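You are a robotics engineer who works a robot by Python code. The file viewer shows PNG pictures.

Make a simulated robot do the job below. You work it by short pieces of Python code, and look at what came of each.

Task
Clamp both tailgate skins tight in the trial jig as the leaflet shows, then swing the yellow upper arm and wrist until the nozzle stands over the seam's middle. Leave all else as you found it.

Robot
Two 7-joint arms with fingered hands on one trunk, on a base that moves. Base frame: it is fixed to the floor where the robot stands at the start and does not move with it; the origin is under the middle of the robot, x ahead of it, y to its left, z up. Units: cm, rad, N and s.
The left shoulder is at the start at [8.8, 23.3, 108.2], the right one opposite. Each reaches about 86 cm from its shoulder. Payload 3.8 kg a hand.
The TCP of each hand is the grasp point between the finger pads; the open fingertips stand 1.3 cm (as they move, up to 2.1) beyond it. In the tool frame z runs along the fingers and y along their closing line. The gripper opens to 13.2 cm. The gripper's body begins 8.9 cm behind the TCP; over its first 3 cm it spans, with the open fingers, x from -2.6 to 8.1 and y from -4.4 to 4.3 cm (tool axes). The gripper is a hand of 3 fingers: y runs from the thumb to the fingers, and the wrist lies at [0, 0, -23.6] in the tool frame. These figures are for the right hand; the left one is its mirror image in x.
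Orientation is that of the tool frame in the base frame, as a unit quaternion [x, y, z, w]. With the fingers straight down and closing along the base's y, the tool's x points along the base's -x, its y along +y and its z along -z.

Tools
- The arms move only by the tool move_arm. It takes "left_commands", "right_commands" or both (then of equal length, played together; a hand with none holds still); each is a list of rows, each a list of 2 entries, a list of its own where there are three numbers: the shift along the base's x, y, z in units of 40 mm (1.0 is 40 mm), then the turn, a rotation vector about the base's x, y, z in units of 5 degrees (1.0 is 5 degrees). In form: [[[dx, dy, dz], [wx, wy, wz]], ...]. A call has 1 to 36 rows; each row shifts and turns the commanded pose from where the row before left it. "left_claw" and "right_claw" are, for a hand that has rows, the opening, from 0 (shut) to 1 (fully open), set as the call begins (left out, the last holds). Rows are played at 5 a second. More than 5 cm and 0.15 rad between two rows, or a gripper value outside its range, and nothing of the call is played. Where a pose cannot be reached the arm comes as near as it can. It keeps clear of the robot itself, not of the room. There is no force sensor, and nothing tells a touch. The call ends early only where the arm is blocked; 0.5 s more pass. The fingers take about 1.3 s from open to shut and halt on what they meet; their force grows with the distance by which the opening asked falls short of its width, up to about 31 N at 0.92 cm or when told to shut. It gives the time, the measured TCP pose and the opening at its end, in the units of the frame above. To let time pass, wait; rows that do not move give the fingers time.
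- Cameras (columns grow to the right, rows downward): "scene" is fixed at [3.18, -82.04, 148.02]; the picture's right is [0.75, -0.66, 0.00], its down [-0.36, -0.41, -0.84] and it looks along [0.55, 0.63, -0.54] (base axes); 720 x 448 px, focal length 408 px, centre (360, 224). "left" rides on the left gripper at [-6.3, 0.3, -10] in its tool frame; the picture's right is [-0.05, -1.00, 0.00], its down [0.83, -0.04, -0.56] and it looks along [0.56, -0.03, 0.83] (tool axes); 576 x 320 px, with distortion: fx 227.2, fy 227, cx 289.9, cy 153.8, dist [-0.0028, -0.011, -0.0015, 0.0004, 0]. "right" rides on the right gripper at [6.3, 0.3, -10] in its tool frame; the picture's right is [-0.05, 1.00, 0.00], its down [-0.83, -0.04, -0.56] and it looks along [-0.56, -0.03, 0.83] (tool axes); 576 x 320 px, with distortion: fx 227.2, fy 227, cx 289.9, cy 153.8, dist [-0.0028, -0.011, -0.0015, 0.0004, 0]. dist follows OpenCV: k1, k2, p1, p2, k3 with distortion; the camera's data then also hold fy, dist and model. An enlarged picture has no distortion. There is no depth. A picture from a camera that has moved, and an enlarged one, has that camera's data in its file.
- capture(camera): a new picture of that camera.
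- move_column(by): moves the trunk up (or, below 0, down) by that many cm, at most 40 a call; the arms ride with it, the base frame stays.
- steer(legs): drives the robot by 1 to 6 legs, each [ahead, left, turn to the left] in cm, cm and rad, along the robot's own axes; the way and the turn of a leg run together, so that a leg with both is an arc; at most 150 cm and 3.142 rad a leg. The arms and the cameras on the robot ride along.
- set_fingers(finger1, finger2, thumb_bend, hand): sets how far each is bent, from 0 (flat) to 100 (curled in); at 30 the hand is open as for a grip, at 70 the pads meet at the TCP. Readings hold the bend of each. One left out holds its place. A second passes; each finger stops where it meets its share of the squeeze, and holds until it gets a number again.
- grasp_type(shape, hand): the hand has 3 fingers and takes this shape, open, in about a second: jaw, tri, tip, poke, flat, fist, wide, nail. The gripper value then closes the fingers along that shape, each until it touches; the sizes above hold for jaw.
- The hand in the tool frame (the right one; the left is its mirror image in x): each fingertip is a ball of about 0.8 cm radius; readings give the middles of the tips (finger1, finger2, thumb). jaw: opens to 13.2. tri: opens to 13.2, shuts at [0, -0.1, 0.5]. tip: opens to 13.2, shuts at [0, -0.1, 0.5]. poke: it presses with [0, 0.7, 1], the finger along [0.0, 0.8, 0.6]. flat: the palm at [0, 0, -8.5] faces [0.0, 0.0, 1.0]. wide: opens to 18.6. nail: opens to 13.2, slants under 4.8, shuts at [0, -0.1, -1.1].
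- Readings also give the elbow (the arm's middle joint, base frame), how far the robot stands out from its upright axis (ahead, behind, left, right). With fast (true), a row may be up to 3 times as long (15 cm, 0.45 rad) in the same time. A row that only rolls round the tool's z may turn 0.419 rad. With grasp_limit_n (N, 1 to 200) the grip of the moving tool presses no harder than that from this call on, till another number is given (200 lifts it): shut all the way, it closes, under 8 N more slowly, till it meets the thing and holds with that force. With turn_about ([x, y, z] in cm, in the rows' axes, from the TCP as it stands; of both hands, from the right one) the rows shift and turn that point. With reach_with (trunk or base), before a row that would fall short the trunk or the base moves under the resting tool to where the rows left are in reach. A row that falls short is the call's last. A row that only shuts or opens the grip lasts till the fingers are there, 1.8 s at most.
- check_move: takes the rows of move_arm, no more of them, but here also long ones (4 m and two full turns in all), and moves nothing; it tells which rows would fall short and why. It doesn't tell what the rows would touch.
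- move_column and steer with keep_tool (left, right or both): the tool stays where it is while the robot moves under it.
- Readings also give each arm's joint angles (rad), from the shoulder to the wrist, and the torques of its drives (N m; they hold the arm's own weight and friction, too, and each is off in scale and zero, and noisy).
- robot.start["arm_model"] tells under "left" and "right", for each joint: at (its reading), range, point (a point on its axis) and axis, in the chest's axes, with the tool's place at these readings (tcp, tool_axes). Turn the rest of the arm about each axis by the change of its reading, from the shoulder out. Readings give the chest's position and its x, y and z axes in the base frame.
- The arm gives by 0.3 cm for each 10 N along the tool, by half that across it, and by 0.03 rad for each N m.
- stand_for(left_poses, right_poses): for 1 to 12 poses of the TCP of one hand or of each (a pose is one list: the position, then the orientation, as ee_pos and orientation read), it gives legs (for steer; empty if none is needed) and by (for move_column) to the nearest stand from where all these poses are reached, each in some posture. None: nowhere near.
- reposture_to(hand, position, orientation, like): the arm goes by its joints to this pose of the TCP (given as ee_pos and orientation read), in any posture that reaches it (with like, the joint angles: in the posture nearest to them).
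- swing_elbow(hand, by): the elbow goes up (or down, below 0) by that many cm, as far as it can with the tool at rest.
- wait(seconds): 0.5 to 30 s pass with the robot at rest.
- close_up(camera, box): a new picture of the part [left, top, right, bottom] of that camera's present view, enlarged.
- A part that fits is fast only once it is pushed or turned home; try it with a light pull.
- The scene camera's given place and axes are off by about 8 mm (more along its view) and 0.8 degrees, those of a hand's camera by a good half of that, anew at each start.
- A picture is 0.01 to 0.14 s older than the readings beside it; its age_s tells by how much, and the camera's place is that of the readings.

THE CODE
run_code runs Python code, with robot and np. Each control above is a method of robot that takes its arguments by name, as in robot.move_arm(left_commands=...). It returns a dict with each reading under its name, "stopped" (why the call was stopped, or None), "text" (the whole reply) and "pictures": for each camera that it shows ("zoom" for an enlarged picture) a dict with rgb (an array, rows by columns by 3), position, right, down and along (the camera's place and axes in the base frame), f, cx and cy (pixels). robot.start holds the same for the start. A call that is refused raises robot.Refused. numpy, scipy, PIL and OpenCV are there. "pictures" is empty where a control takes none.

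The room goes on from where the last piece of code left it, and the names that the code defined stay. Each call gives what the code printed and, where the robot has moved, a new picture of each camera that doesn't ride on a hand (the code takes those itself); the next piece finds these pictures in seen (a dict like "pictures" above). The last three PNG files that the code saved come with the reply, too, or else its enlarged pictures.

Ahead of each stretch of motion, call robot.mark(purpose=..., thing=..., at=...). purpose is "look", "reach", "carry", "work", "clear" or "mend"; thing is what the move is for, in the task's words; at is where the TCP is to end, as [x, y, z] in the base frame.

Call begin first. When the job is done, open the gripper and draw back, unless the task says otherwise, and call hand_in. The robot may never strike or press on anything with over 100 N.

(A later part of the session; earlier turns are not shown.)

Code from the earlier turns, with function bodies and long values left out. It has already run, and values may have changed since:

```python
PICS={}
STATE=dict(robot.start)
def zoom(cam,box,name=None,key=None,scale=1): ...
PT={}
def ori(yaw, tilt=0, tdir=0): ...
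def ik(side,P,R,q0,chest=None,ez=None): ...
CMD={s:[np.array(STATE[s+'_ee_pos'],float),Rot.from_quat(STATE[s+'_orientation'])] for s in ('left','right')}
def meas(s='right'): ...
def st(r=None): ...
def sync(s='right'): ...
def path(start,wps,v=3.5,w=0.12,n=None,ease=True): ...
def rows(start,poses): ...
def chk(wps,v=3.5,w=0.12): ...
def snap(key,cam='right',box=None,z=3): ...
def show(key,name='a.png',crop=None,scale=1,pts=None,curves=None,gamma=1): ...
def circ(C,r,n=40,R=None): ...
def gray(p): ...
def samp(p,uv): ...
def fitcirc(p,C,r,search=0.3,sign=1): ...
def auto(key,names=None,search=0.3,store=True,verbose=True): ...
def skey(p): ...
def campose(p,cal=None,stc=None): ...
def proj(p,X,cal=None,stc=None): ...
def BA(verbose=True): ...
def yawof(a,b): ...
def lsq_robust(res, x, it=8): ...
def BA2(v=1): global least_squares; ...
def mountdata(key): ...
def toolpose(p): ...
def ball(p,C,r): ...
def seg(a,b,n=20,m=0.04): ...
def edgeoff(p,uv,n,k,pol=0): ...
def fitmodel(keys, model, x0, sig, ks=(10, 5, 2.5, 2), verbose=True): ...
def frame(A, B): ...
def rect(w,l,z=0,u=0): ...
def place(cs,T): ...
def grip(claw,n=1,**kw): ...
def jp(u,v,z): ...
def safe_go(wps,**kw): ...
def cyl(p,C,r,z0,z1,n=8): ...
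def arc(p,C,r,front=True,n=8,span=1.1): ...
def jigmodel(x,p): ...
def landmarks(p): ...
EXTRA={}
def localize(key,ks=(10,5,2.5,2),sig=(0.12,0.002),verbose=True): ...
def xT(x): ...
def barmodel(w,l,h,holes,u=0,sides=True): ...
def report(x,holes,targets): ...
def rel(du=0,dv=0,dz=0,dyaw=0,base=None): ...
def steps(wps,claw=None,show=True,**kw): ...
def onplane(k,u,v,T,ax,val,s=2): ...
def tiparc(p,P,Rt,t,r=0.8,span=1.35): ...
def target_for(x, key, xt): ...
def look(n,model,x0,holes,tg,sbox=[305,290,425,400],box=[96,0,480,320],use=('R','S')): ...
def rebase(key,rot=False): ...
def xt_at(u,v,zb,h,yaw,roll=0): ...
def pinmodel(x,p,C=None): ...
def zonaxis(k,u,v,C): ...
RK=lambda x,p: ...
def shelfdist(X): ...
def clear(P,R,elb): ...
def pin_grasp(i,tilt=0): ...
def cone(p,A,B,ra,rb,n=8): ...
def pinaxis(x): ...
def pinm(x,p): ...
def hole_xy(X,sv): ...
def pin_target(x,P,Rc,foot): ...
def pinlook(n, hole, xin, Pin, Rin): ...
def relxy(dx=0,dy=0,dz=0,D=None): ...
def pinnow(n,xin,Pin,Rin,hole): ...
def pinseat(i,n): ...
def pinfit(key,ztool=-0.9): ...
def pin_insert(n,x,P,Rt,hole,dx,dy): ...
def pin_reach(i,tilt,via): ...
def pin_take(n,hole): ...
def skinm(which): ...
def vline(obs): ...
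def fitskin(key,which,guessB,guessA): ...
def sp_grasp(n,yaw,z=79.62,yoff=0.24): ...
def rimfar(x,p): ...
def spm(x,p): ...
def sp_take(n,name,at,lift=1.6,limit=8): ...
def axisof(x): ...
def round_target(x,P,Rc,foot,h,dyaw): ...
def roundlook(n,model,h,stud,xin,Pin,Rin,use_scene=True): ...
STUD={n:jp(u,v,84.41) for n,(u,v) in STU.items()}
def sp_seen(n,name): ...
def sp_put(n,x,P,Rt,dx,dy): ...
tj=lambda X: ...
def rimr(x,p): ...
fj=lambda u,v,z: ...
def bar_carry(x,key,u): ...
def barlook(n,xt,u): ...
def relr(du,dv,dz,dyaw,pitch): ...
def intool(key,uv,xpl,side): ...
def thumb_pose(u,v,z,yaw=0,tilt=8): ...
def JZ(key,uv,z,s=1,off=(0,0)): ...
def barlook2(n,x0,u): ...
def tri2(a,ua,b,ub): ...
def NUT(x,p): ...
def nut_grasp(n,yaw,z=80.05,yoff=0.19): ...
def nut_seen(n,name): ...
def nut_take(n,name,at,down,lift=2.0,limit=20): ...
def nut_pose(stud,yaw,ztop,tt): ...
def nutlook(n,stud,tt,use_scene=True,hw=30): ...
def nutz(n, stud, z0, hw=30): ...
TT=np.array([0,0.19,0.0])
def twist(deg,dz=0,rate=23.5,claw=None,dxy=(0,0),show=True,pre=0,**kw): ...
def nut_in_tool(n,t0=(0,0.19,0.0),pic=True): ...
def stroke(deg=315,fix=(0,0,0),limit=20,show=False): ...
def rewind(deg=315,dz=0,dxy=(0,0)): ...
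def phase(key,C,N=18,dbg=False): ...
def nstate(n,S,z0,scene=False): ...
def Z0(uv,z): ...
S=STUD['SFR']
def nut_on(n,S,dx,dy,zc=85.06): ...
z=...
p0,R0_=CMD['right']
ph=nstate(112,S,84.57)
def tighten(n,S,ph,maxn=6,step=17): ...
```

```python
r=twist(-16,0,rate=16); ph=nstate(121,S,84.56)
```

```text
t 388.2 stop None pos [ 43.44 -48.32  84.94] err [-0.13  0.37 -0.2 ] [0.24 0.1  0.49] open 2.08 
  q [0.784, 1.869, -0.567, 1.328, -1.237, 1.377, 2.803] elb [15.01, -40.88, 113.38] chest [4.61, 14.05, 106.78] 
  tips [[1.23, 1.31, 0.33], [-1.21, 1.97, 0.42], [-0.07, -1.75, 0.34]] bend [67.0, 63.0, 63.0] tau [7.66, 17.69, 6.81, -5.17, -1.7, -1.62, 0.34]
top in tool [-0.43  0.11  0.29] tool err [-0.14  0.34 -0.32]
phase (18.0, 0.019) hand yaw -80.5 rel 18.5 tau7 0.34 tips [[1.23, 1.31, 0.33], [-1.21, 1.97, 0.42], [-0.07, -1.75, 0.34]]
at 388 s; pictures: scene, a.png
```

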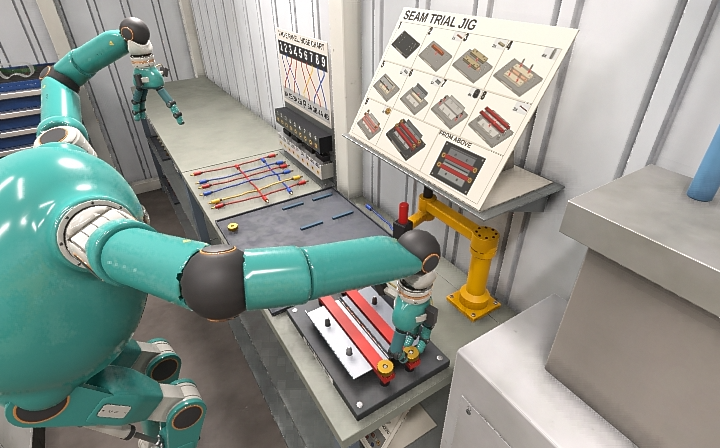

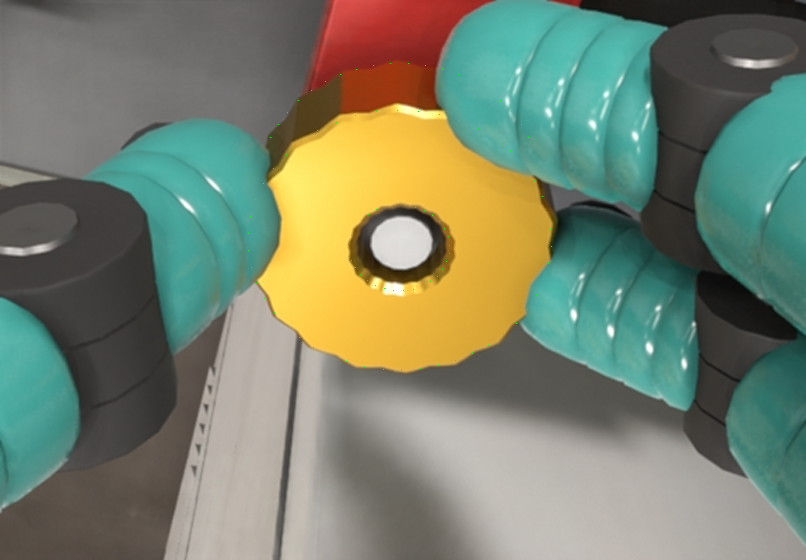

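```python
robot.mark(purpose='clear',thing='second brass nut',at=[43.7,-48.7,87])
p0,R0_=CMD['right']
steps([(p0,R0_),relxy(0,0,0.7),relxy(0,0,2.0)],claw=3.9/13.2,show=False)
Pg,Rg=nut_grasp('nut1',215)
robot.mark(purpose='reach',thing='third brass nut',at=[float(a) for a in Pg])
safe_go([(p0+[0,3.5,3.6],ori(-65)),(np.array([43,-24,89]),ori(25)),(np.array([42,-4,88.5]),ori(115)),(np.array([41.2,12,87]),ori(185)),(Pg+[0,-1.0,4.0],ori(212)),(Pg+[0,0.1,2.1],Rg)],v=4.2,w=0.28,fast=True)
x,P,Rt=nut_seen(122,'nut1')
z=nutz(122,S,84.56); print(phase('S122',[S[0],S[1],z[0]]))
```

```text
t 395.5 stop None pos [40.66 21.89 81.88] err [ 0.09 -0.2  -0.27] [-0.36  0.01 -0.09] open 3.91 
  q [1.902, 0.435, -1.218, 1.738, -1.681, 1.662, -0.489] elb [41.25, -7.78, 103.31] chest [4.73, 14.01, 106.78] 
  tips [[1.23, 2.85, 0.54], [-1.26, 2.81, 0.52], [0.07, -2.85, 0.44]] bend [58.0, 58.0, 58.0] tau [14.62, 2.47, 6.18, 0.42, 0.05, 0.09, -0.04]
fit n 19 inl 0.74 x [-0.008, -0.005, 0.03, -0.0, 0.0, -0.0] sd [0.046, 0.037, 0.092, 0.002, 0.002, 0.002]
fit n 94 inl 0.45 x [40.66, 21.797, 79.916, -0.001, -0.0] sd [0.006, 0.005, 0.01, 0.05, 0.05]
nut in tool [-0.06  0.1   1.99] tool err [ 0.09 -0.16 -0.24]
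nut top z 84.569 side -0.008 (hole only [84.51  0.  ] 0.675 )
(19.3, 0.02)
at 395 s; pictures: scene, a.png, b.png
```

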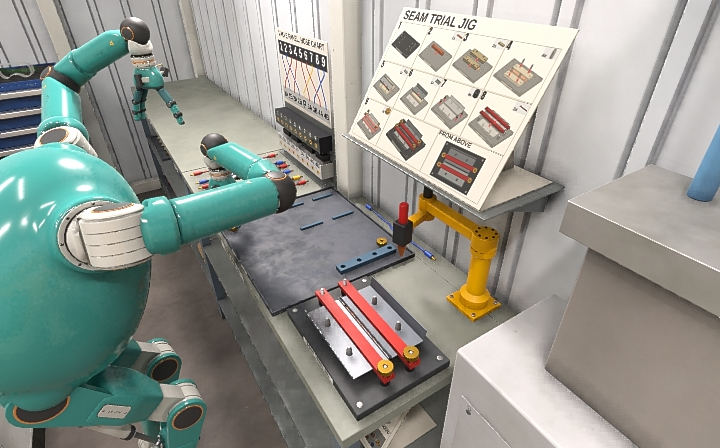

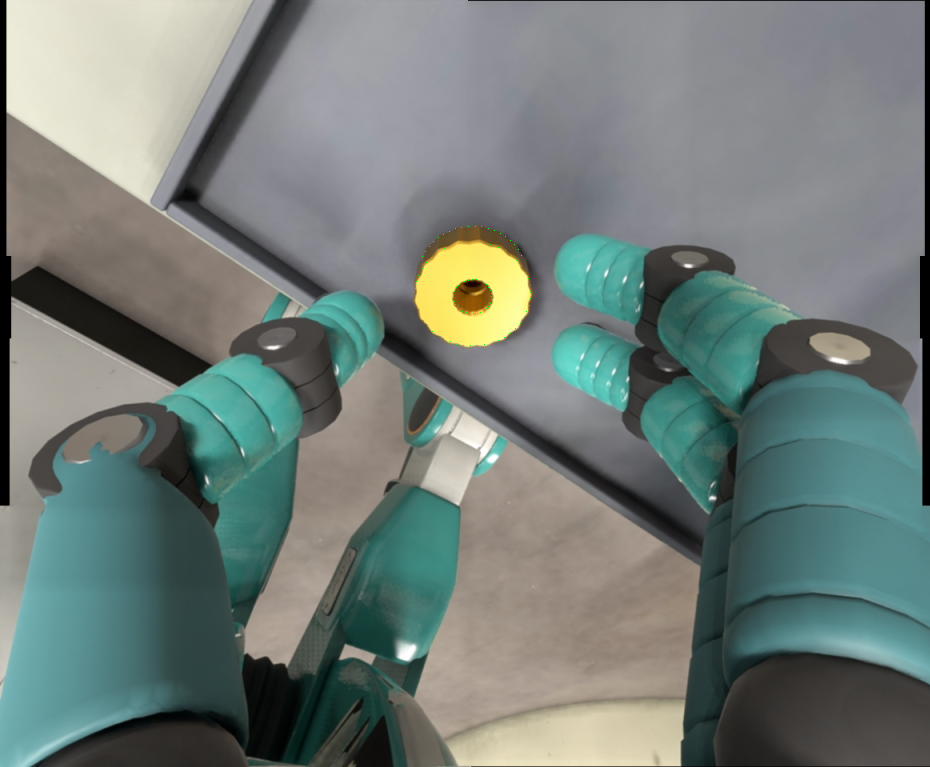

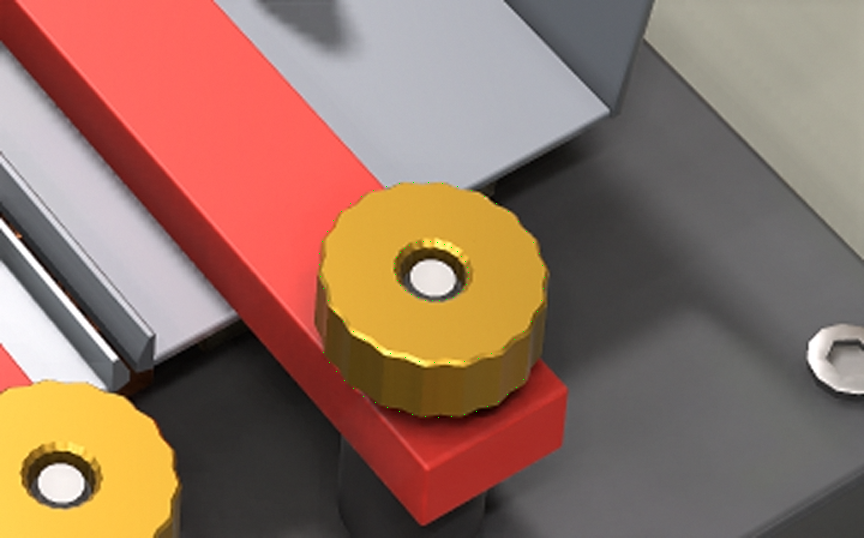

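```python
S=STUD['SNL']
EXTRA.pop('SFR',None); EXTRA['nSFR']=lambda p:NUT([*STUD['SFR'][:2],84.56,0,0],p)[:2]
x,P,Rt=nut_take(123,'nut1',[*S[:2],85],1.94)
tt=Rt.T@(x[:3]-P); P1,R1=nut_pose(S,283,86.4,tt); P1=P1+[0.05,0.12,0.2]
p0=CMD['right'][0]
safe_go([(p0+[0,-3,3.8],ori(220)),(np.array([41.2,0,88]),ori(250)),(P1+[0,4,1.6],ori(278)),(P1,R1)],v=3.6,w=0.135)
x,P,Rt=nutlook(124,S,tt)
```

```text
t 398.6 stop None pos [40.59 21.95 79.88] err [ 0.02 -0.14 -0.33] [-0.33 -0.1  -0.09] open 2.2 
  q [1.873, 0.431, -1.244, 1.737, -1.716, 1.635, -0.49] elb [41.19, -8.06, 102.27] chest [4.74, 14.01, 106.78] 
  tips [[1.22, 1.93, 0.5], [-1.17, 1.8, 0.53], [-0.05, -1.84, 0.37]] bend [64.0, 64.0, 63.0] tau [14.72, 2.76, 6.26, 0.71, -0.02, 0.02, -0.01]
fit n 74 inl 0.64 x [40.648, 21.848, 81.715, -0.032, 2.255] sd [0.009, 0.006, 0.019, 0.421, 0.386]
top in tool [0.02 0.16 0.06] axis in tool [ 0.03  0.03 -1.  ] open 2.2
t 403.4 stop None pos [ 41.26 -23.31  86.4 ] err [-0.14 -0.25 -0.26] [-0.36 -0.45 -0.09] open 2.2 
  q [1.358, 1.841, -0.874, 2.135, -1.384, 1.421, -2.656] elb [16.83, -40.3, 113.74] chest [4.7, 13.98, 106.57] 
  tips [[1.26, 1.8, 0.53], [-1.17, 1.8, 0.53], [-0.05, -1.84, 0.37]] bend [64.0, 64.0, 63.0] tau [6.45, 7.55, 5.5, -0.97, -0.08, 0.0, 0.04]
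fit n 693 inl 0.59 x [0.038, -0.089, 0.039, -0.001, 0.003, 0.0] sd [0.012, 0.006, 0.01, 0.0, 0.001, 0.0]
fit n 170 inl 0.59 x [41.572, -23.187, 86.354, -1.54, 0.321] sd [0.004, 0.003, 0.004, 0.243, 0.329]
foot [ 41.56 -23.23  84.75] off [ 0.06 -0.11] tilt [-1.54  0.32] tool err [ 0.02 -0.27 -0.35] top in tool [ 0.1   0.18 -0.04]
at 403 s; pictures: scene, c.png, a.png, b.png
```

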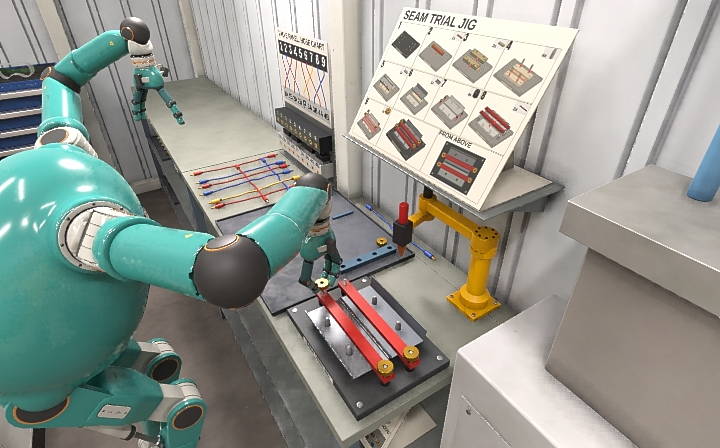

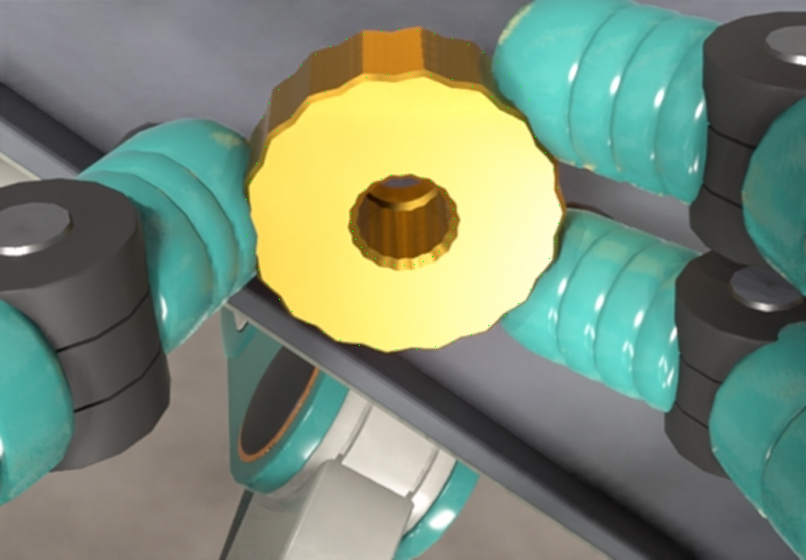

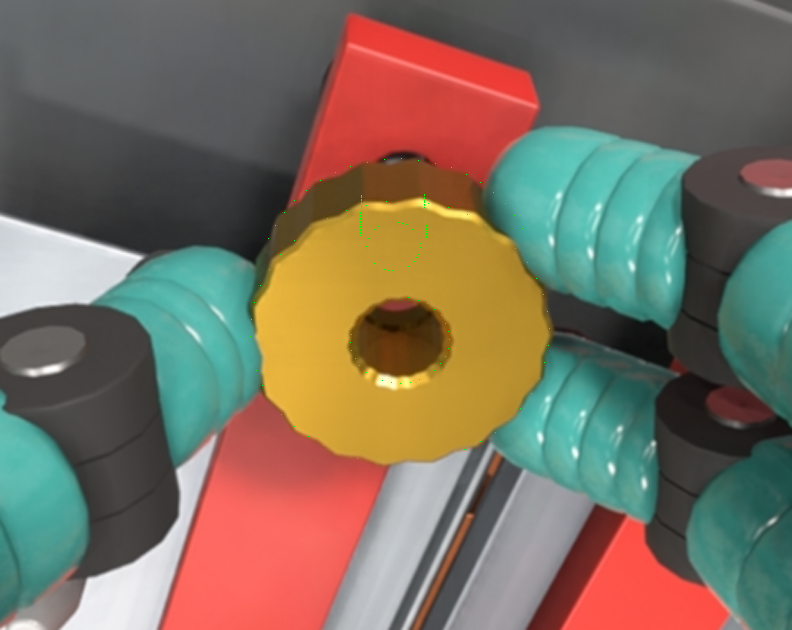

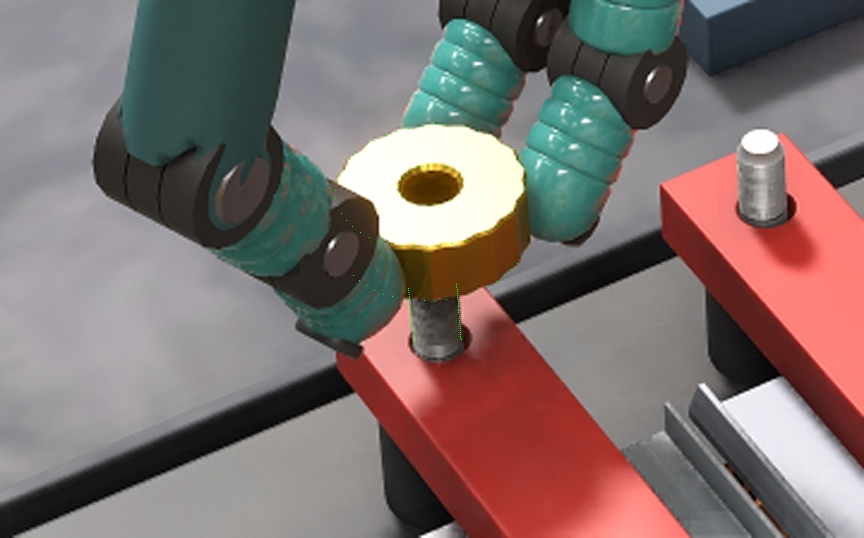

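```python
y=nut_on(125,S,-0.05,0.06,85.08)
```

```text
t 404.8 stop None pos [ 41.27 -23.09  84.93] err [-0.08 -0.09 -0.15] [-0.14 -0.18 -0.25] open 2.21 
  q [1.332, 1.827, -0.887, 2.136, -1.408, 1.391, -2.648] elb [17.23, -40.2, 113.28] chest [4.67, 13.99, 106.58] 
  tips [[1.18, 1.85, 0.41], [-1.17, 1.8, 0.53], [-0.05, -1.84, 0.37]] bend [64.0, 64.0, 63.0] tau [4.63, 6.49, 3.86, -0.08, 0.22, -0.31, 0.02]
nut top z 85.084 side 0.001 (hole only [85.09  0.01] 0.85 )
at 405 s; pictures: scene, b.png
```

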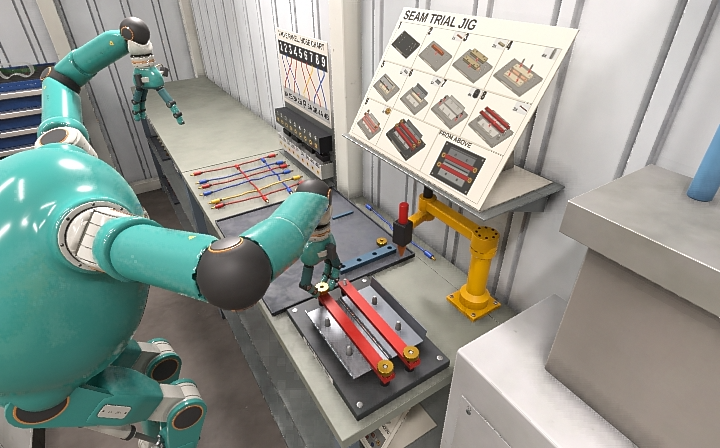

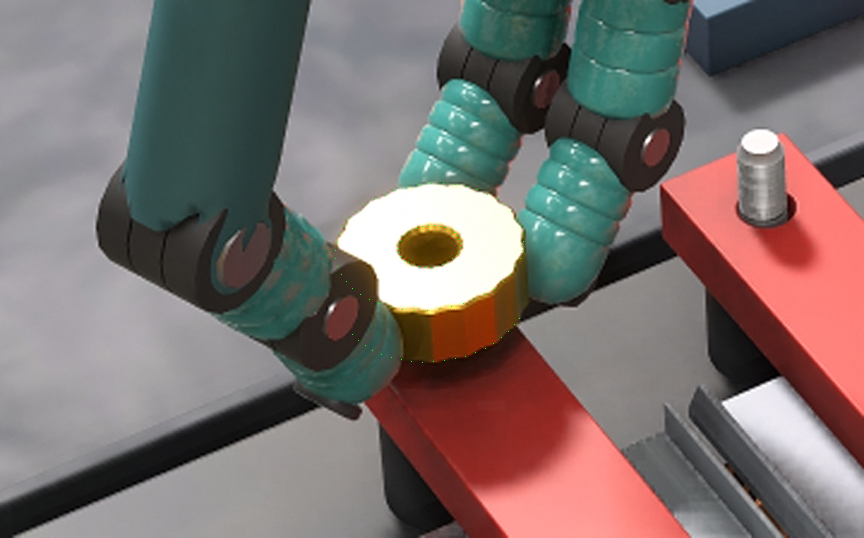

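```python
robot.mark(purpose='work',thing='third brass nut (screw down)',at=[41.5,-23.1,84.7])
r=twist(-315,-0.11); y=nutz(126,S,84.97)
if y[0]<85.03:
    rewind(dz=0.42); y=nutz(127,S,84.97); t=nut_in_tool(127,(0,0.19,0.1)); print(CMD['right'][1].apply(t-TT),CMD['right'][0]+CMD['right'][1].apply(TT)-S)
```

```text
t 408.2 stop None pos [ 41.31 -23.41  84.89] err [-0.13 -0.29 -0.08] [ 0.09 -0.5  -0.05] open 2.22 
  q [1.365, 1.833, -0.935, 2.135, -1.41, 1.372, 2.84] elb [17.37, -40.43, 113.82] chest [4.59, 14.01, 106.81] 
  tips [[1.18, 1.85, 0.41], [-1.17, 1.8, 0.53], [-0.05, -1.84, 0.37]] bend [65.0, 64.0, 63.0] tau [5.08, 7.02, 4.31, -0.99, 0.14, -0.4, 0.06]
nut top z 84.691 side 0.154 (hole only [84.65  0.14] 0.3 )
nut top z 84.982 side 0.011 (hole only [84.98  0.01] 0.9 )
top in tool [-0.02  0.16  0.06] tool err [ 0.06 -0.2  -0.33]
[-0.02 -0.02 -0.06] [0.03 0.16 0.98]
at 413 s; pictures: scene, b.png, a.png
```

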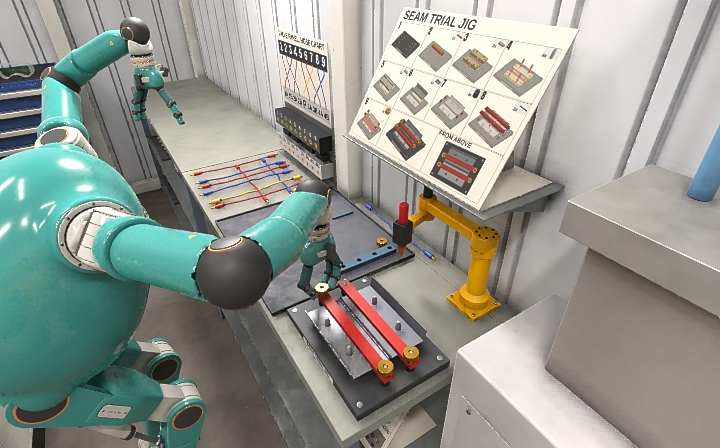

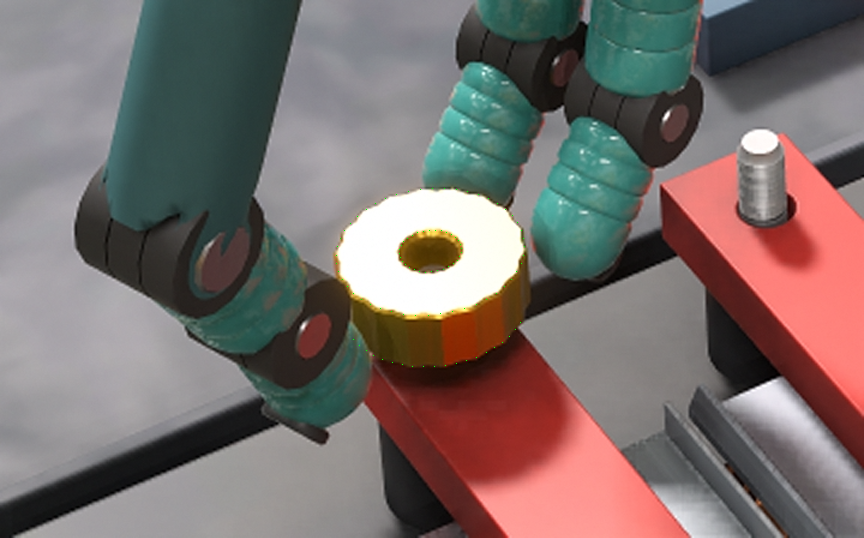

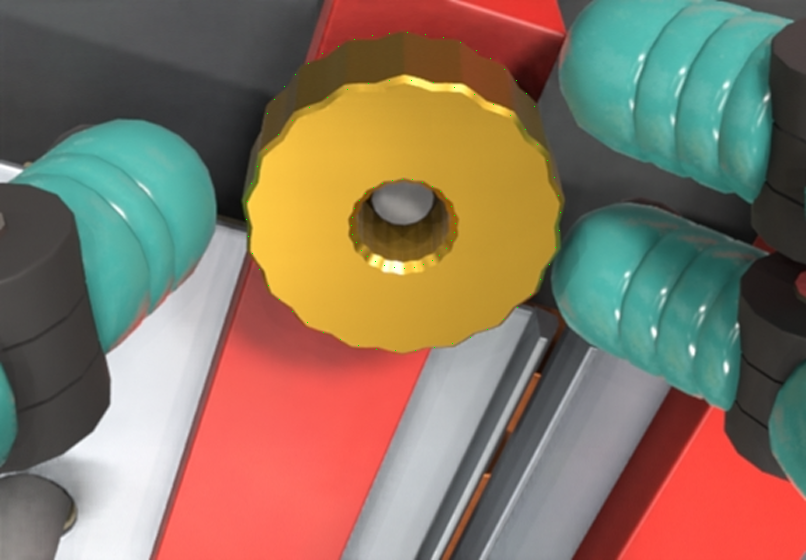

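```python
for i in range(3):
    if i: rewind()
    r=stroke(show=True)
    if abs(STATE['right_joint torques'][6])>0.25: print('torque'); raise SystemExit
rewind(dz=0.1); y=nutz(128,S,84.65); t=nut_in_tool(128,(0,0.19,0.1)); print(CMD['right'][1].apply(t-TT))
```

```text
t 417.4 stop None pos [ 41.47 -23.16  84.85] err [ 0.03 -0.04 -0.43] [ 0.05 -0.25 -0.05] open 2.16 
  q [1.368, 1.827, -0.946, 2.136, -1.414, 1.372, 2.845] elb [17.0, -40.23, 113.84] chest [4.44, 14.0, 106.77] 
  tips [[1.15, 1.73, 0.52], [-1.3, 1.81, 0.5], [-0.02, -1.96, 0.35]] bend [64.0, 64.0, 63.0] tau [7.22, 8.36, 6.27, -1.75, -0.07, -0.49, 0.06]
t 426.9 stop None pos [ 41.34 -23.31  84.78] err [-0.1  -0.19 -0.39] [ 0.08 -0.14 -0.05] open 2.14 
  q [1.424, 1.834, -1.0, 2.136, -1.407, 1.37, 2.84] elb [17.54, -40.12, 113.72] chest [4.59, 14.09, 106.78] 
  tips [[1.2, 1.79, 0.54], [-1.19, 1.83, 0.5], [-0.03, -1.77, 0.4]] bend [64.0, 64.0, 63.0] tau [7.46, 8.03, 6.52, -2.25, -0.51, -0.05, -0.01]
t 436.3 stop None pos [ 41.32 -23.32  84.77] err [-0.12 -0.2  -0.29] [ 0.03  0.11 -0.41] open 2.15 
  q [1.356, 1.826, -0.92, 2.129, -1.405, 1.388, 2.847] elb [16.97, -40.14, 113.2] chest [4.66, 13.88, 106.57] 
  tips [[1.26, 1.84, 0.57], [-1.19, 1.74, 0.46], [0.0, -1.93, 0.42]] bend [64.0, 64.0, 63.0] tau [7.68, 8.25, 6.88, -1.17, -0.18, -0.68, 0.05]
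nut top z 84.655 side 0.008 (hole only [84.65  0.01] 0.75 )
top in tool [-0.02  0.12  0.21] tool err [ 0.02 -0.11 -0.27]
[-0.07 -0.04 -0.21]
at 441 s; pictures: scene, b.png, a.png
```

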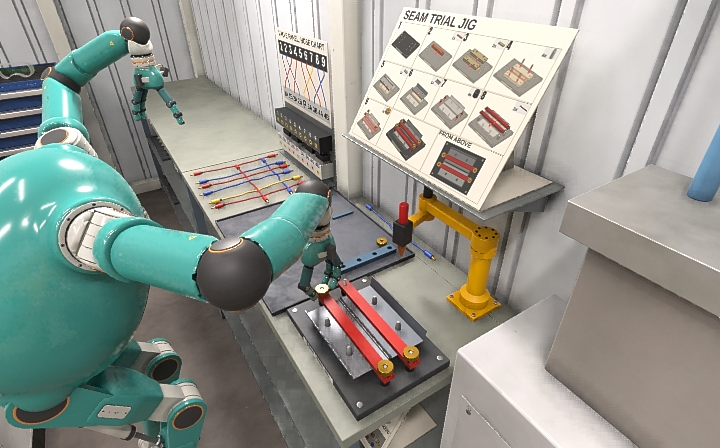

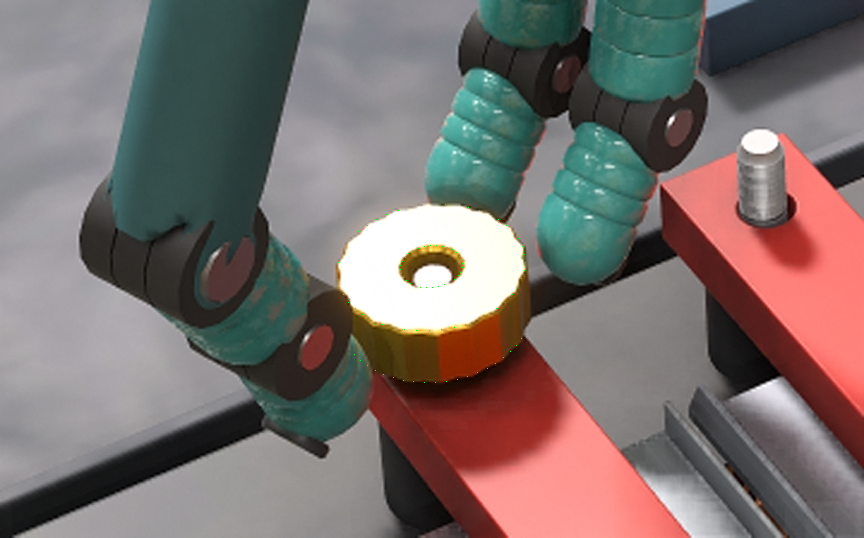

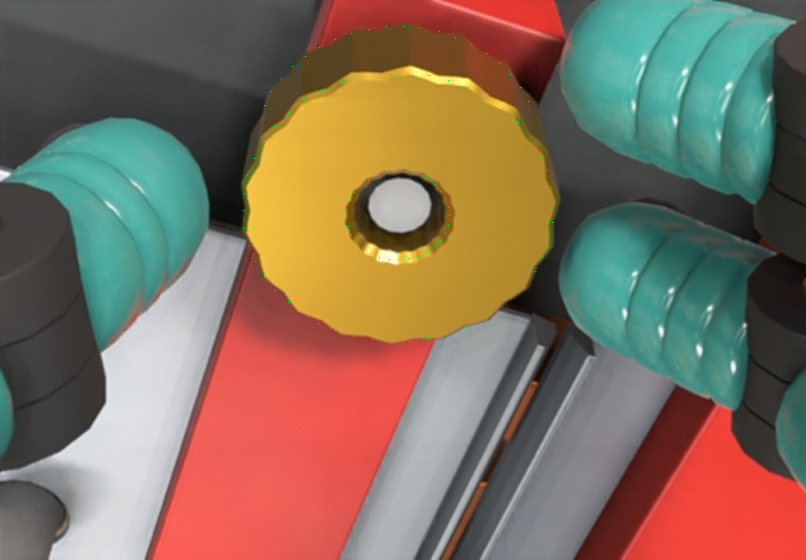

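```python
def tighten(n,S,ph,maxn=6,step=17):
    for i in range(maxn):
        if STATE['right_joint angles'][6]+np.radians(step)>2.97: print('wrist at its end'); break
        r=twist(-step,0,rate=17,show=False); ph1=nstate(n+i,S,84.56); d=(ph-ph1+1.5)%20-1.5; ph=ph1; print('   nut turned',round(d,1),'q7',STATE['right_joint angles'][6])
        if d<5 and abs(STATE['right_joint torques'][6])>0.28: break
    return n+i,ph
robot.mark(purpose='work',thing='third brass nut (screw tight)',at=[41.5,-23.1,84.75])
r=stroke(235,fix=(-0.03,-0.02,-0.02),limit=200,show=True); ph=nstate(129,S,84.57)
n,ph=tighten(130,S,ph,5)
```

```text
t 446.0 stop None pos [ 41.61 -23.34  84.74] err [-0.04 -0.23 -0.32] [0.07 0.41 0.01] open 2.15 
  q [1.407, 1.819, -0.977, 2.119, -1.405, 1.384, 1.436] elb [17.54, -40.16, 113.31] chest [4.7, 13.97, 106.6] 
  tips [[1.25, 1.71, 0.42], [-1.16, 1.79, 0.47], [-0.03, -1.9, 0.34]] bend [65.0, 64.0, 63.0] tau [9.1, 7.56, 7.52, -1.46, 0.16, -0.38, 0.19]
top in tool [-0.07  0.14  0.08] tool err [ 0.01 -0.19 -0.41]
phase (3.4, 0.02) hand yaw 48.0 rel 15.4 tau7 0.19 tips [[1.25, 1.71, 0.42], [-1.16, 1.79, 0.47], [-0.03, -1.9, 0.34]]
top in tool [-0.05  0.15  0.08] tool err [-0.03  0.03 -0.38]
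phase (7.9, 0.02) hand yaw 31.4 rel 16.5 tau7 0.28 tips [[1.25, 1.71, 0.42], [-1.16, 1.79, 0.47], [-0.03, -1.9, 0.34]]
   nut turned 15.5 q7 1.731
top in tool [-0.06  0.16  0.07] tool err [-0.03 -0.13 -0.45]
phase (14.0, 0.021) hand yaw 14.4 rel 19.6 tau7 0.34 tips [[1.25, 1.71, 0.42], [-1.16, 1.79, 0.47], [-0.03, -1.9, 0.34]]
   nut turned 13.9 q7 2.021
top in tool [0.03 0.15 0.06] tool err [-0.05 -0.24 -0.42]
phase (5.7, 0.02) hand yaw -2.3 rel 8.0 tau7 0.44 tips [[1.16, 1.66, 0.45], [-1.16, 1.79, 0.47], [0.01, -1.9, 0.46]]
   nut turned 8.3 q7 2.318
top in tool [-0.45  0.15  0.1 ] tool err [-0.39  0.09 -0.48]
phase (5.4, 0.015) hand yaw -19.6 rel 5.0 tau7 0.25 tips [[1.22, 1.26, 0.41], [-1.16, 1.97, 0.45], [0.0, -1.81, 0.29]]
   nut turned 0.3 q7 2.628
top in tool [-0.67  0.14  0.06] tool err [-0.5   0.22 -0.4 ]
phase (5.5, 0.014) hand yaw -36.3 rel 1.8 tau7 0.26 tips [[1.21, 1.01, 0.27], [-1.26, 2.06, 0.6], [0.02, -1.65, 0.25]]
   nut turned -0.1 q7 2.922
at 450 s; pictures: scene, a.png
```

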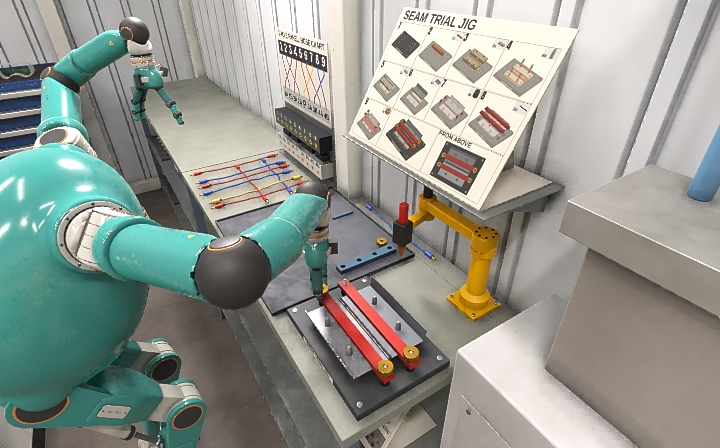

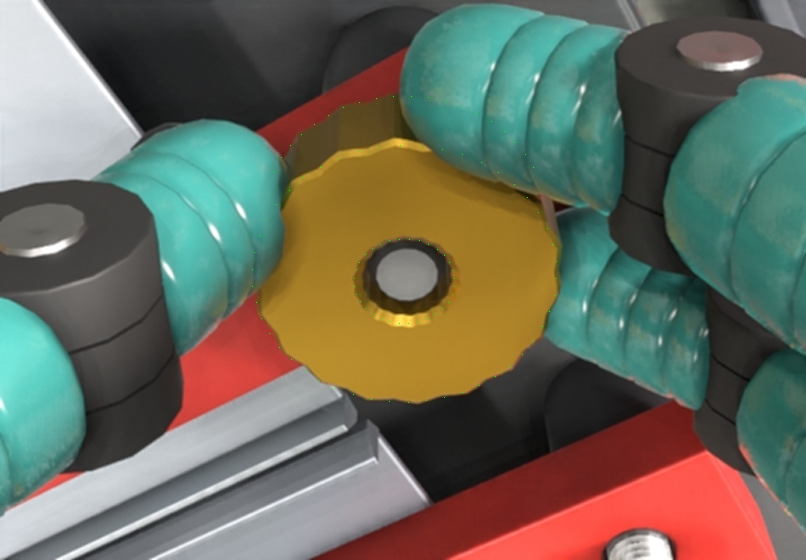

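```python
for k in ('rim','kend','k1','k2','rack','nut3'):
    try: print(k,[ (np.round(tj(c[0]),2).tolist(),np.round(tj(c[-1]),2).tolist()) for c in EXTRA[k](PICS['R70'])][:4])
    except Exception as e: print(k,e)
print(tj(PT['nut3']))
q=snap('N3','scene',[350,215,430,265],z=9); show('N3','a.png',scale=1.5)
s=2.5
for n,uv in [('farrim in',(700,780)),('farrim in2',(950,755))]: print(n,JZ('R70',uv,78.37,2.5,(480,560)))
q0=np.array(STATE['right_joint angles'])
for yaw in (80,100,170,260):
  for tilt in (0,8,15):
    for z in (80.05,82.3,84):
        R=ori(yaw,tilt,0); Pn=np.array([69.19,-13.82,z]); qq=q0.copy(); qq[6]=0.15-np.radians(yaw-100); qq[:6]=[1.4,1.2,-0.8,0.9,-1.4,1.5]
        q,e,pts=ik('right',Pn,R,qq,ez=106); print(yaw,tilt,z,'err',round(e,2),'q4',round(q[3],2),'q7',round(q[6],2),'elb',np.round(pts[3]),'clear',clear(Pn,R,pts[3]))
```

```text
rim [([27.65, 19.63, 79.1], [27.65, 45.39, 79.1]), ([28.0, 19.63, 79.1], [28.0, 45.39, 79.1])]
kend [([-7.89, -9.93, 81.75], [-0.71, -9.93, 81.75]), ([0.81, -9.9, 81.75], [7.99, -9.9, 81.75])]
k1 [([-7.93, 9.97, 81.8], [-0.66, 9.98, 81.79]), ([-8.26, -5.34, 81.74], [-8.27, 9.29, 81.8]), ([-0.31, -5.34, 81.72], [-0.33, 9.29, 81.78])]
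k2 [([0.77, 10.0, 81.75], [8.03, 10.0, 81.75]), ([0.43, -5.31, 81.75], [0.43, 9.31, 81.75]), ([8.4, -5.31, 81.75], [8.4, 9.31, 81.75])]
rack [([24.22, 20.62, 79.73], [6.79, 20.6, 79.73]), ([6.61, 20.71, 79.73], [6.61, 23.28, 79.73]), ([6.79, 23.39, 79.73], [24.22, 23.41, 79.73]), ([24.4, 23.3, 79.73], [24.4, 20.73, 79.73])]
nut3 [([24.48, 26.04, 79.91], [24.5, 25.81, 79.91])]
[23.   25.82 79.91]
farrim in [27.46 24.64 78.37]
farrim in2 [27.68 30.15 78.37]
80 0 80.05 err 0.0 q4 0.71 q7 0.47 elb [ 40. -20. 106.] clear 1.8
80 0 82.3 err 0.0 q4 0.72 q7 0.48 elb [ 40. -20. 106.] clear 0.0
80 0 84 err 0.0 q4 0.72 q7 0.47 elb [ 40. -20. 106.] clear -1.0
80 8 80.05 err 0.0 q4 1.03 q7 0.64 elb [ 38. -24. 106.] clear 3.2
80 8 82.3 err 0.0 q4 1.03 q7 0.64 elb [ 38. -24. 106.] clear 1.3
80 8 84 err 0.0 q4 1.03 q7 0.64 elb [ 38. -24. 106.] clear 0.1
80 15 80.05 err 0.0 q4 1.22 q7 0.77 elb [ 36. -27. 106.] clear 4.5
80 15 82.3 err 0.0 q4 1.23 q7 0.76 elb [ 36. -27. 106.] clear 2.6
80 15 84 err 0.0 q4 1.23 q7 0.75 elb [ 36. -27. 106.] clear 1.0
100 0 80.05 err 0.0 q4 0.71 q7 0.12 elb [ 40. -20. 106.] clear 1.8
100 0 82.3 err 0.0 q4 0.72 q7 0.13 elb [ 40. -20. 106.] clear 0.0
100 0 84 err 0.0 q4 0.72 q7 0.12 elb [ 40. -20. 106.] clear -1.0
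100 8 80.05 err 0.0 q4 1.03 q7 0.29 elb [ 38. -24. 106.] clear 3.2
100 8 82.3 err 0.0 q4 1.03 q7 0.29 elb [ 38. -24. 106.] clear 1.3
100 8 84 err 0.0 q4 1.03 q7 0.29 elb [ 38. -24. 106.] clear 0.1
100 15 80.05 err 0.0 q4 1.22 q7 0.42 elb [ 36. -27. 106.] clear 4.5
100 15 82.3 err 0.0 q4 1.23 q7 0.41 elb [ 36. -27. 106.] clear 2.6
100 15 84 err 0.0 q4 1.23 q7 0.4 elb [ 36. -27. 106.] clear 1.0
170 0 80.05 err 0.0 q4 0.71 q7 -1.1 elb [ 40. -20. 106.] clear 1.8
170 0 82.3 err 0.0 q4 0.72 q7 -1.09 elb [ 40. -20. 106.] clear 0.0
170 0 84 err 0.0 q4 0.72 q7 -1.1 elb [ 40. -20. 106.] clear -1.0
170 8 80.05 err 0.0 q4 1.03 q7 -0.93 elb [ 38. -24. 106.] clear 3.2
170 8 82.3 err 0.0 q4 1.03 q7 -0.93 elb [ 38. -24. 106.] clear 1.3
170 8 84 err 0.0 q4 1.03 q7 -0.94 elb [ 38. -24. 106.] clear 0.1
170 15 80.05 err 0.0 q4 1.22 q7 -0.8 elb [ 36. -27. 106.] clear 4.5
170 15 82.3 err 0.0 q4 1.23 q7 -0.81 elb [ 36. -27. 106.] clear 2.6
170 15 84 err 0.0 q4 1.23 q7 -0.82 elb [ 36. -27. 106.] clear 1.0
260 0 80.05 err 0.0 q4 0.71 q7 -2.67 elb [ 40. -20. 106.] clear 1.8
260 0 82.3 err 0.0 q4 0.72 q7 -2.67 elb [ 40. -20. 106.] clear 0.0
260 0 84 err 0.0 q4 0.72 q7 -2.67 elb [ 40. -20. 106.] clear -1.0
260 8 80.05 err 0.0 q4 1.03 q7 -2.5 elb [ 38. -24. 106.] clear 3.2
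260 8 82.3 err 0.0 q4 1.03 q7 -2.5 elb [ 38. -24. 106.] clear 1.3
260 8 84 err 0.0 q4 1.03 q7 -2.51 elb [ 38. -24. 106.] clear 0.1
260 15 80.05 err 0.0 q4 1.22 q7 -2.38 elb [ 36. -27. 106.] clear 4.5
260 15 82.3 err 0.0 q4 1.23 q7 -2.38 elb [ 36. -27. 106.] clear 2.6
260 15 84 err 0.0 q4 1.23 q7 -2.39 elb [ 36. -27. 106.] clear 1.0
at 450 s; pictures: a.png
```

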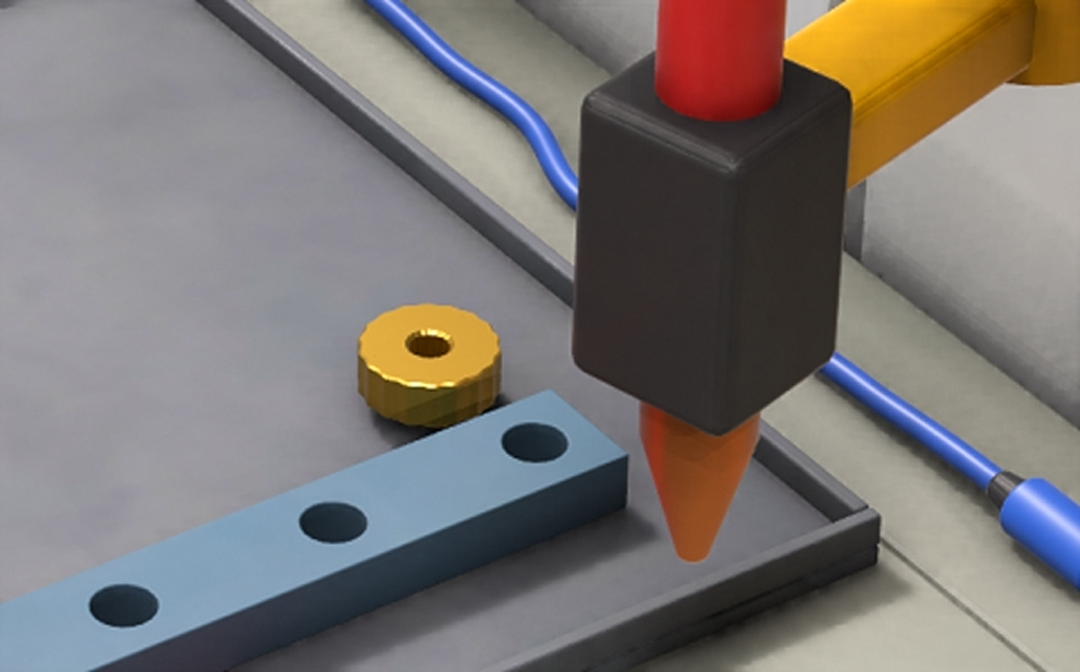

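```python
robot.mark(purpose='clear',thing='third brass nut',at=[41.5,-23.1,87])
p0,R0_=CMD['right']
steps([(p0,R0_),relxy(0,0,0.7),relxy(0,0,2.0)],claw=3.9/13.2,show=False)
Pg,Rg=nut_grasp('nut3',268,z=80.1)
robot.mark(purpose='reach',thing='fourth brass nut',at=[float(a) for a in Pg])
safe_go([(p0+[0.7,1.2,3.3],ori(-5)),(np.array([45,-18.5,88.3]),ori(90)),(np.array([50,-14.5,87]),ori(185,3,40)),(np.array([57,-12.8,83.6]),ori(266,9,40))],v=3.5,w=0.33,fast=True)
print(STATE['right_elbow'],clear(*CMD['right'],STATE['right_elbow']))
z=nutz(135,S,84.56); print(phase('S135',[S[0],S[1],z[0]]))
q0=np.array(STATE['right_joint angles'])
W3=[(np.array([63,-13.1,82.6]),ori(268,9,40)),(Pg+[-0.5,0.05,2.15],ori(268,8,40)),(Pg+[0,0,1.75],ori(268,6,40)),(Pg+[0,0,0.9],ori(268,2.5,40)),(Pg,Rg)]
for Pn,R in path(CMD['right'],W3,1.0,0.05):
    q0,e,pts=ik('right',Pn,R,q0); print(np.round(Pn,1),round(e,2),'q4',round(q0[3],2),'q7',round(q0[6],2),np.round(pts[3]),clear(Pn,R,pts[3]),clear(Pn,R,pts[3]+[0,0,4]))
chk(W3)
```

```text
t 456.9 stop None pos [ 57.   -13.04  83.17] err [-0.   -0.24 -0.43] [-0.2  -0.13  0.16] open 3.94 
  q [1.532, 1.283, -0.916, 1.702, -1.634, 1.482, -2.307] elb [30.53, -33.96, 104.69] chest [4.69, 13.93, 106.56] 
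  tips [[1.2, 2.66, 0.53], [-1.25, 2.75, 0.47], [-0.02, -2.86, 0.36]] bend [58.0, 58.0, 58.0] tau [12.03, 7.2, 6.52, 0.54, 0.02, -0.23, -0.01]
[30.53, -33.96, 104.69] 3.6
nut top z 84.588 side 0.011 (hole only [84.58  0.01] 0.925 )
(5.5, 0.022)
[ 57.3 -12.8  83.5] 0.0 q4 1.69 q7 -2.31 [ 31. -34. 105.] 3.4 3.4
[ 58.  -12.8  83.4] 0.0 q4 1.65 q7 -2.33 [ 31. -33. 105.] 3.0 3.0
[ 59.  -12.9  83.2] 0.0 q4 1.61 q7 -2.36 [ 32. -33. 104.] 2.6 2.6
[ 59.9 -12.9  83. ] 0.0 q4 1.56 q7 -2.39 [ 32. -32. 104.] 2.2 2.2
[ 60.8 -13.   82.9] 0.0 q4 1.51 q7 -2.42 [ 33. -32. 104.] 1.9 1.9
[ 61.8 -13.   82.7] 0.0 q4 1.46 q7 -2.45 [ 33. -31. 104.] 1.8 1.8
[ 62.7 -13.1  82.6] 0.0 q4 1.41 q7 -2.48 [ 34. -30. 104.] 1.9 1.9
[ 63.7 -13.2  82.5] 0.0 q4 1.36 q7 -2.52 [ 35. -30. 104.] 1.9 1.9
[ 64.7 -13.3  82.5] 0.0 q4 1.29 q7 -2.55 [ 35. -29. 104.] 2.0 1.8
[ 65.7 -13.4  82.5] 0.0 q4 1.23 q7 -2.58 [ 36. -28. 104.] 2.0 1.7
[ 66.6 -13.5  82.4] 0.0 q4 1.16 q7 -2.62 [ 36. -27. 104.] 2.0 1.6
[ 67.6 -13.6  82.4] 0.0 q4 1.09 q7 -2.65 [ 37. -26. 104.] 2.1 1.5
[ 68.4 -13.7  82.3] 0.0 q4 1.02 q7 -2.69 [ 38. -25. 104.] 2.2 1.5
[ 69.  -13.8  81.8] 0.0 q4 0.92 q7 -2.73 [ 38. -23. 104.] 2.0 1.6
[ 69.  -13.8  81.1] 0.0 q4 0.84 q7 -2.76 [ 39. -22. 104.] 1.7 1.7
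[ 69.  -13.8  80.5] 0.0 q4 0.78 q7 -2.78 [ 40. -21. 104.] 1.7 1.7
[ 69.  -13.8  80.1] 0.0 q4 0.74 q7 -2.8 [ 40. -20. 104.] 1.8 1.8
every row is in reach
right fingertips at the last pose, as now bent (base frame): [[71.7, -12.9, 79.2], [71.7, -15.3, 79.2], [66.1, -13.9, 79.3]]
at 457 s; pictures: scene, b.png
```

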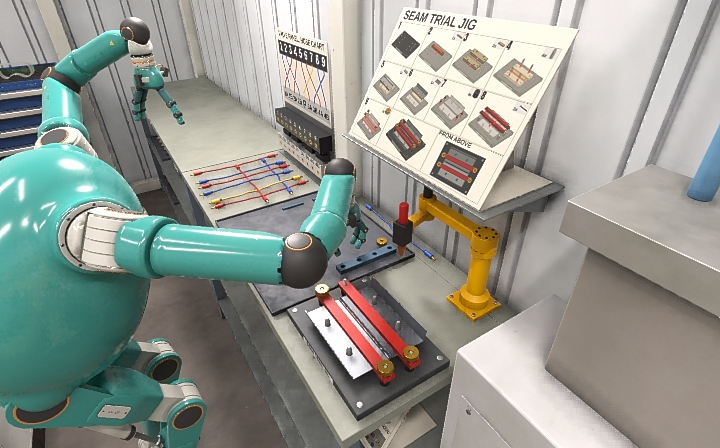

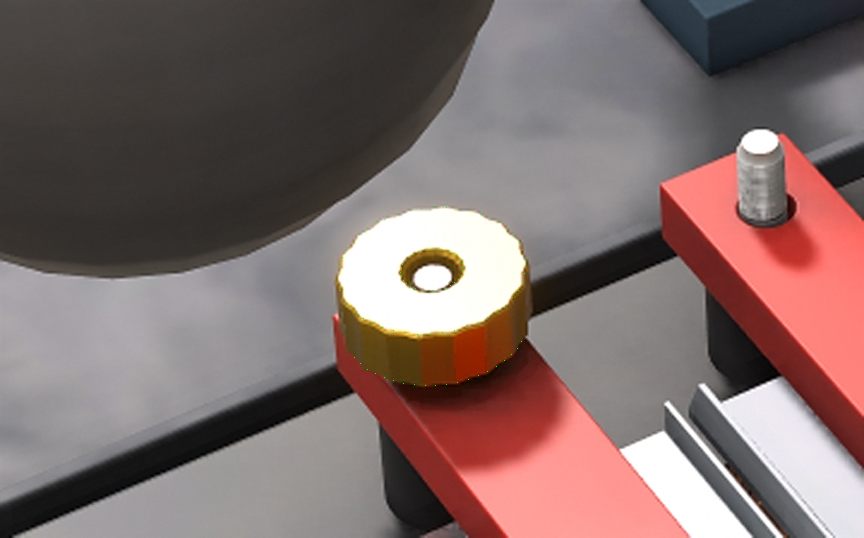

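```python
safe_go([(np.array([63,-13.0,82.9]),ori(268,9,40)),(Pg+[-0.9,0.2,2.5],ori(268,8,40)),(Pg+[0,0.15,2.1],ori(268,6,40))],v=2.5)
print(STATE['right_elbow'],clear(*meas(),STATE['right_elbow']))
x,P,Rt=nut_seen(136,'nut3'); zoom('scene',[320,130,440,205],'b.png')
```

```text
t 458.6 stop None pos [ 68.97 -13.96  81.85] err [-0.03 -0.3  -0.35] [ 0.03 -0.09  0.05] open 3.94 
  q [1.747, 0.916, -1.009, 0.929, -1.714, 1.534, -2.731] elb [38.38, -23.55, 103.66] chest [4.69, 13.95, 106.56] 
  tips [[1.2, 2.66, 0.53], [-1.25, 2.75, 0.47], [-0.02, -2.86, 0.36]] bend [58.0, 58.0, 58.0] tau [16.34, 6.45, 4.52, 1.09, -0.05, -0.18, 0.04]
[38.38, -23.55, 103.66] 2.2
fit n 216 inl 0.69 x [-0.001, -0.03, -0.018, 0.001, 0.002, -0.0] sd [0.021, 0.018, 0.015, 0.001, 0.001, 0.001]
fit n 92 inl 0.6 x [69.227, -13.801, 79.908, -0.003, 0.001] sd [0.005, 0.005, 0.01, 0.05, 0.05]
nut in tool [-0.15 -0.01  1.92] tool err [ 0.09 -0.12 -0.37]
at 459 s; pictures: scene, a.png, b.png
```

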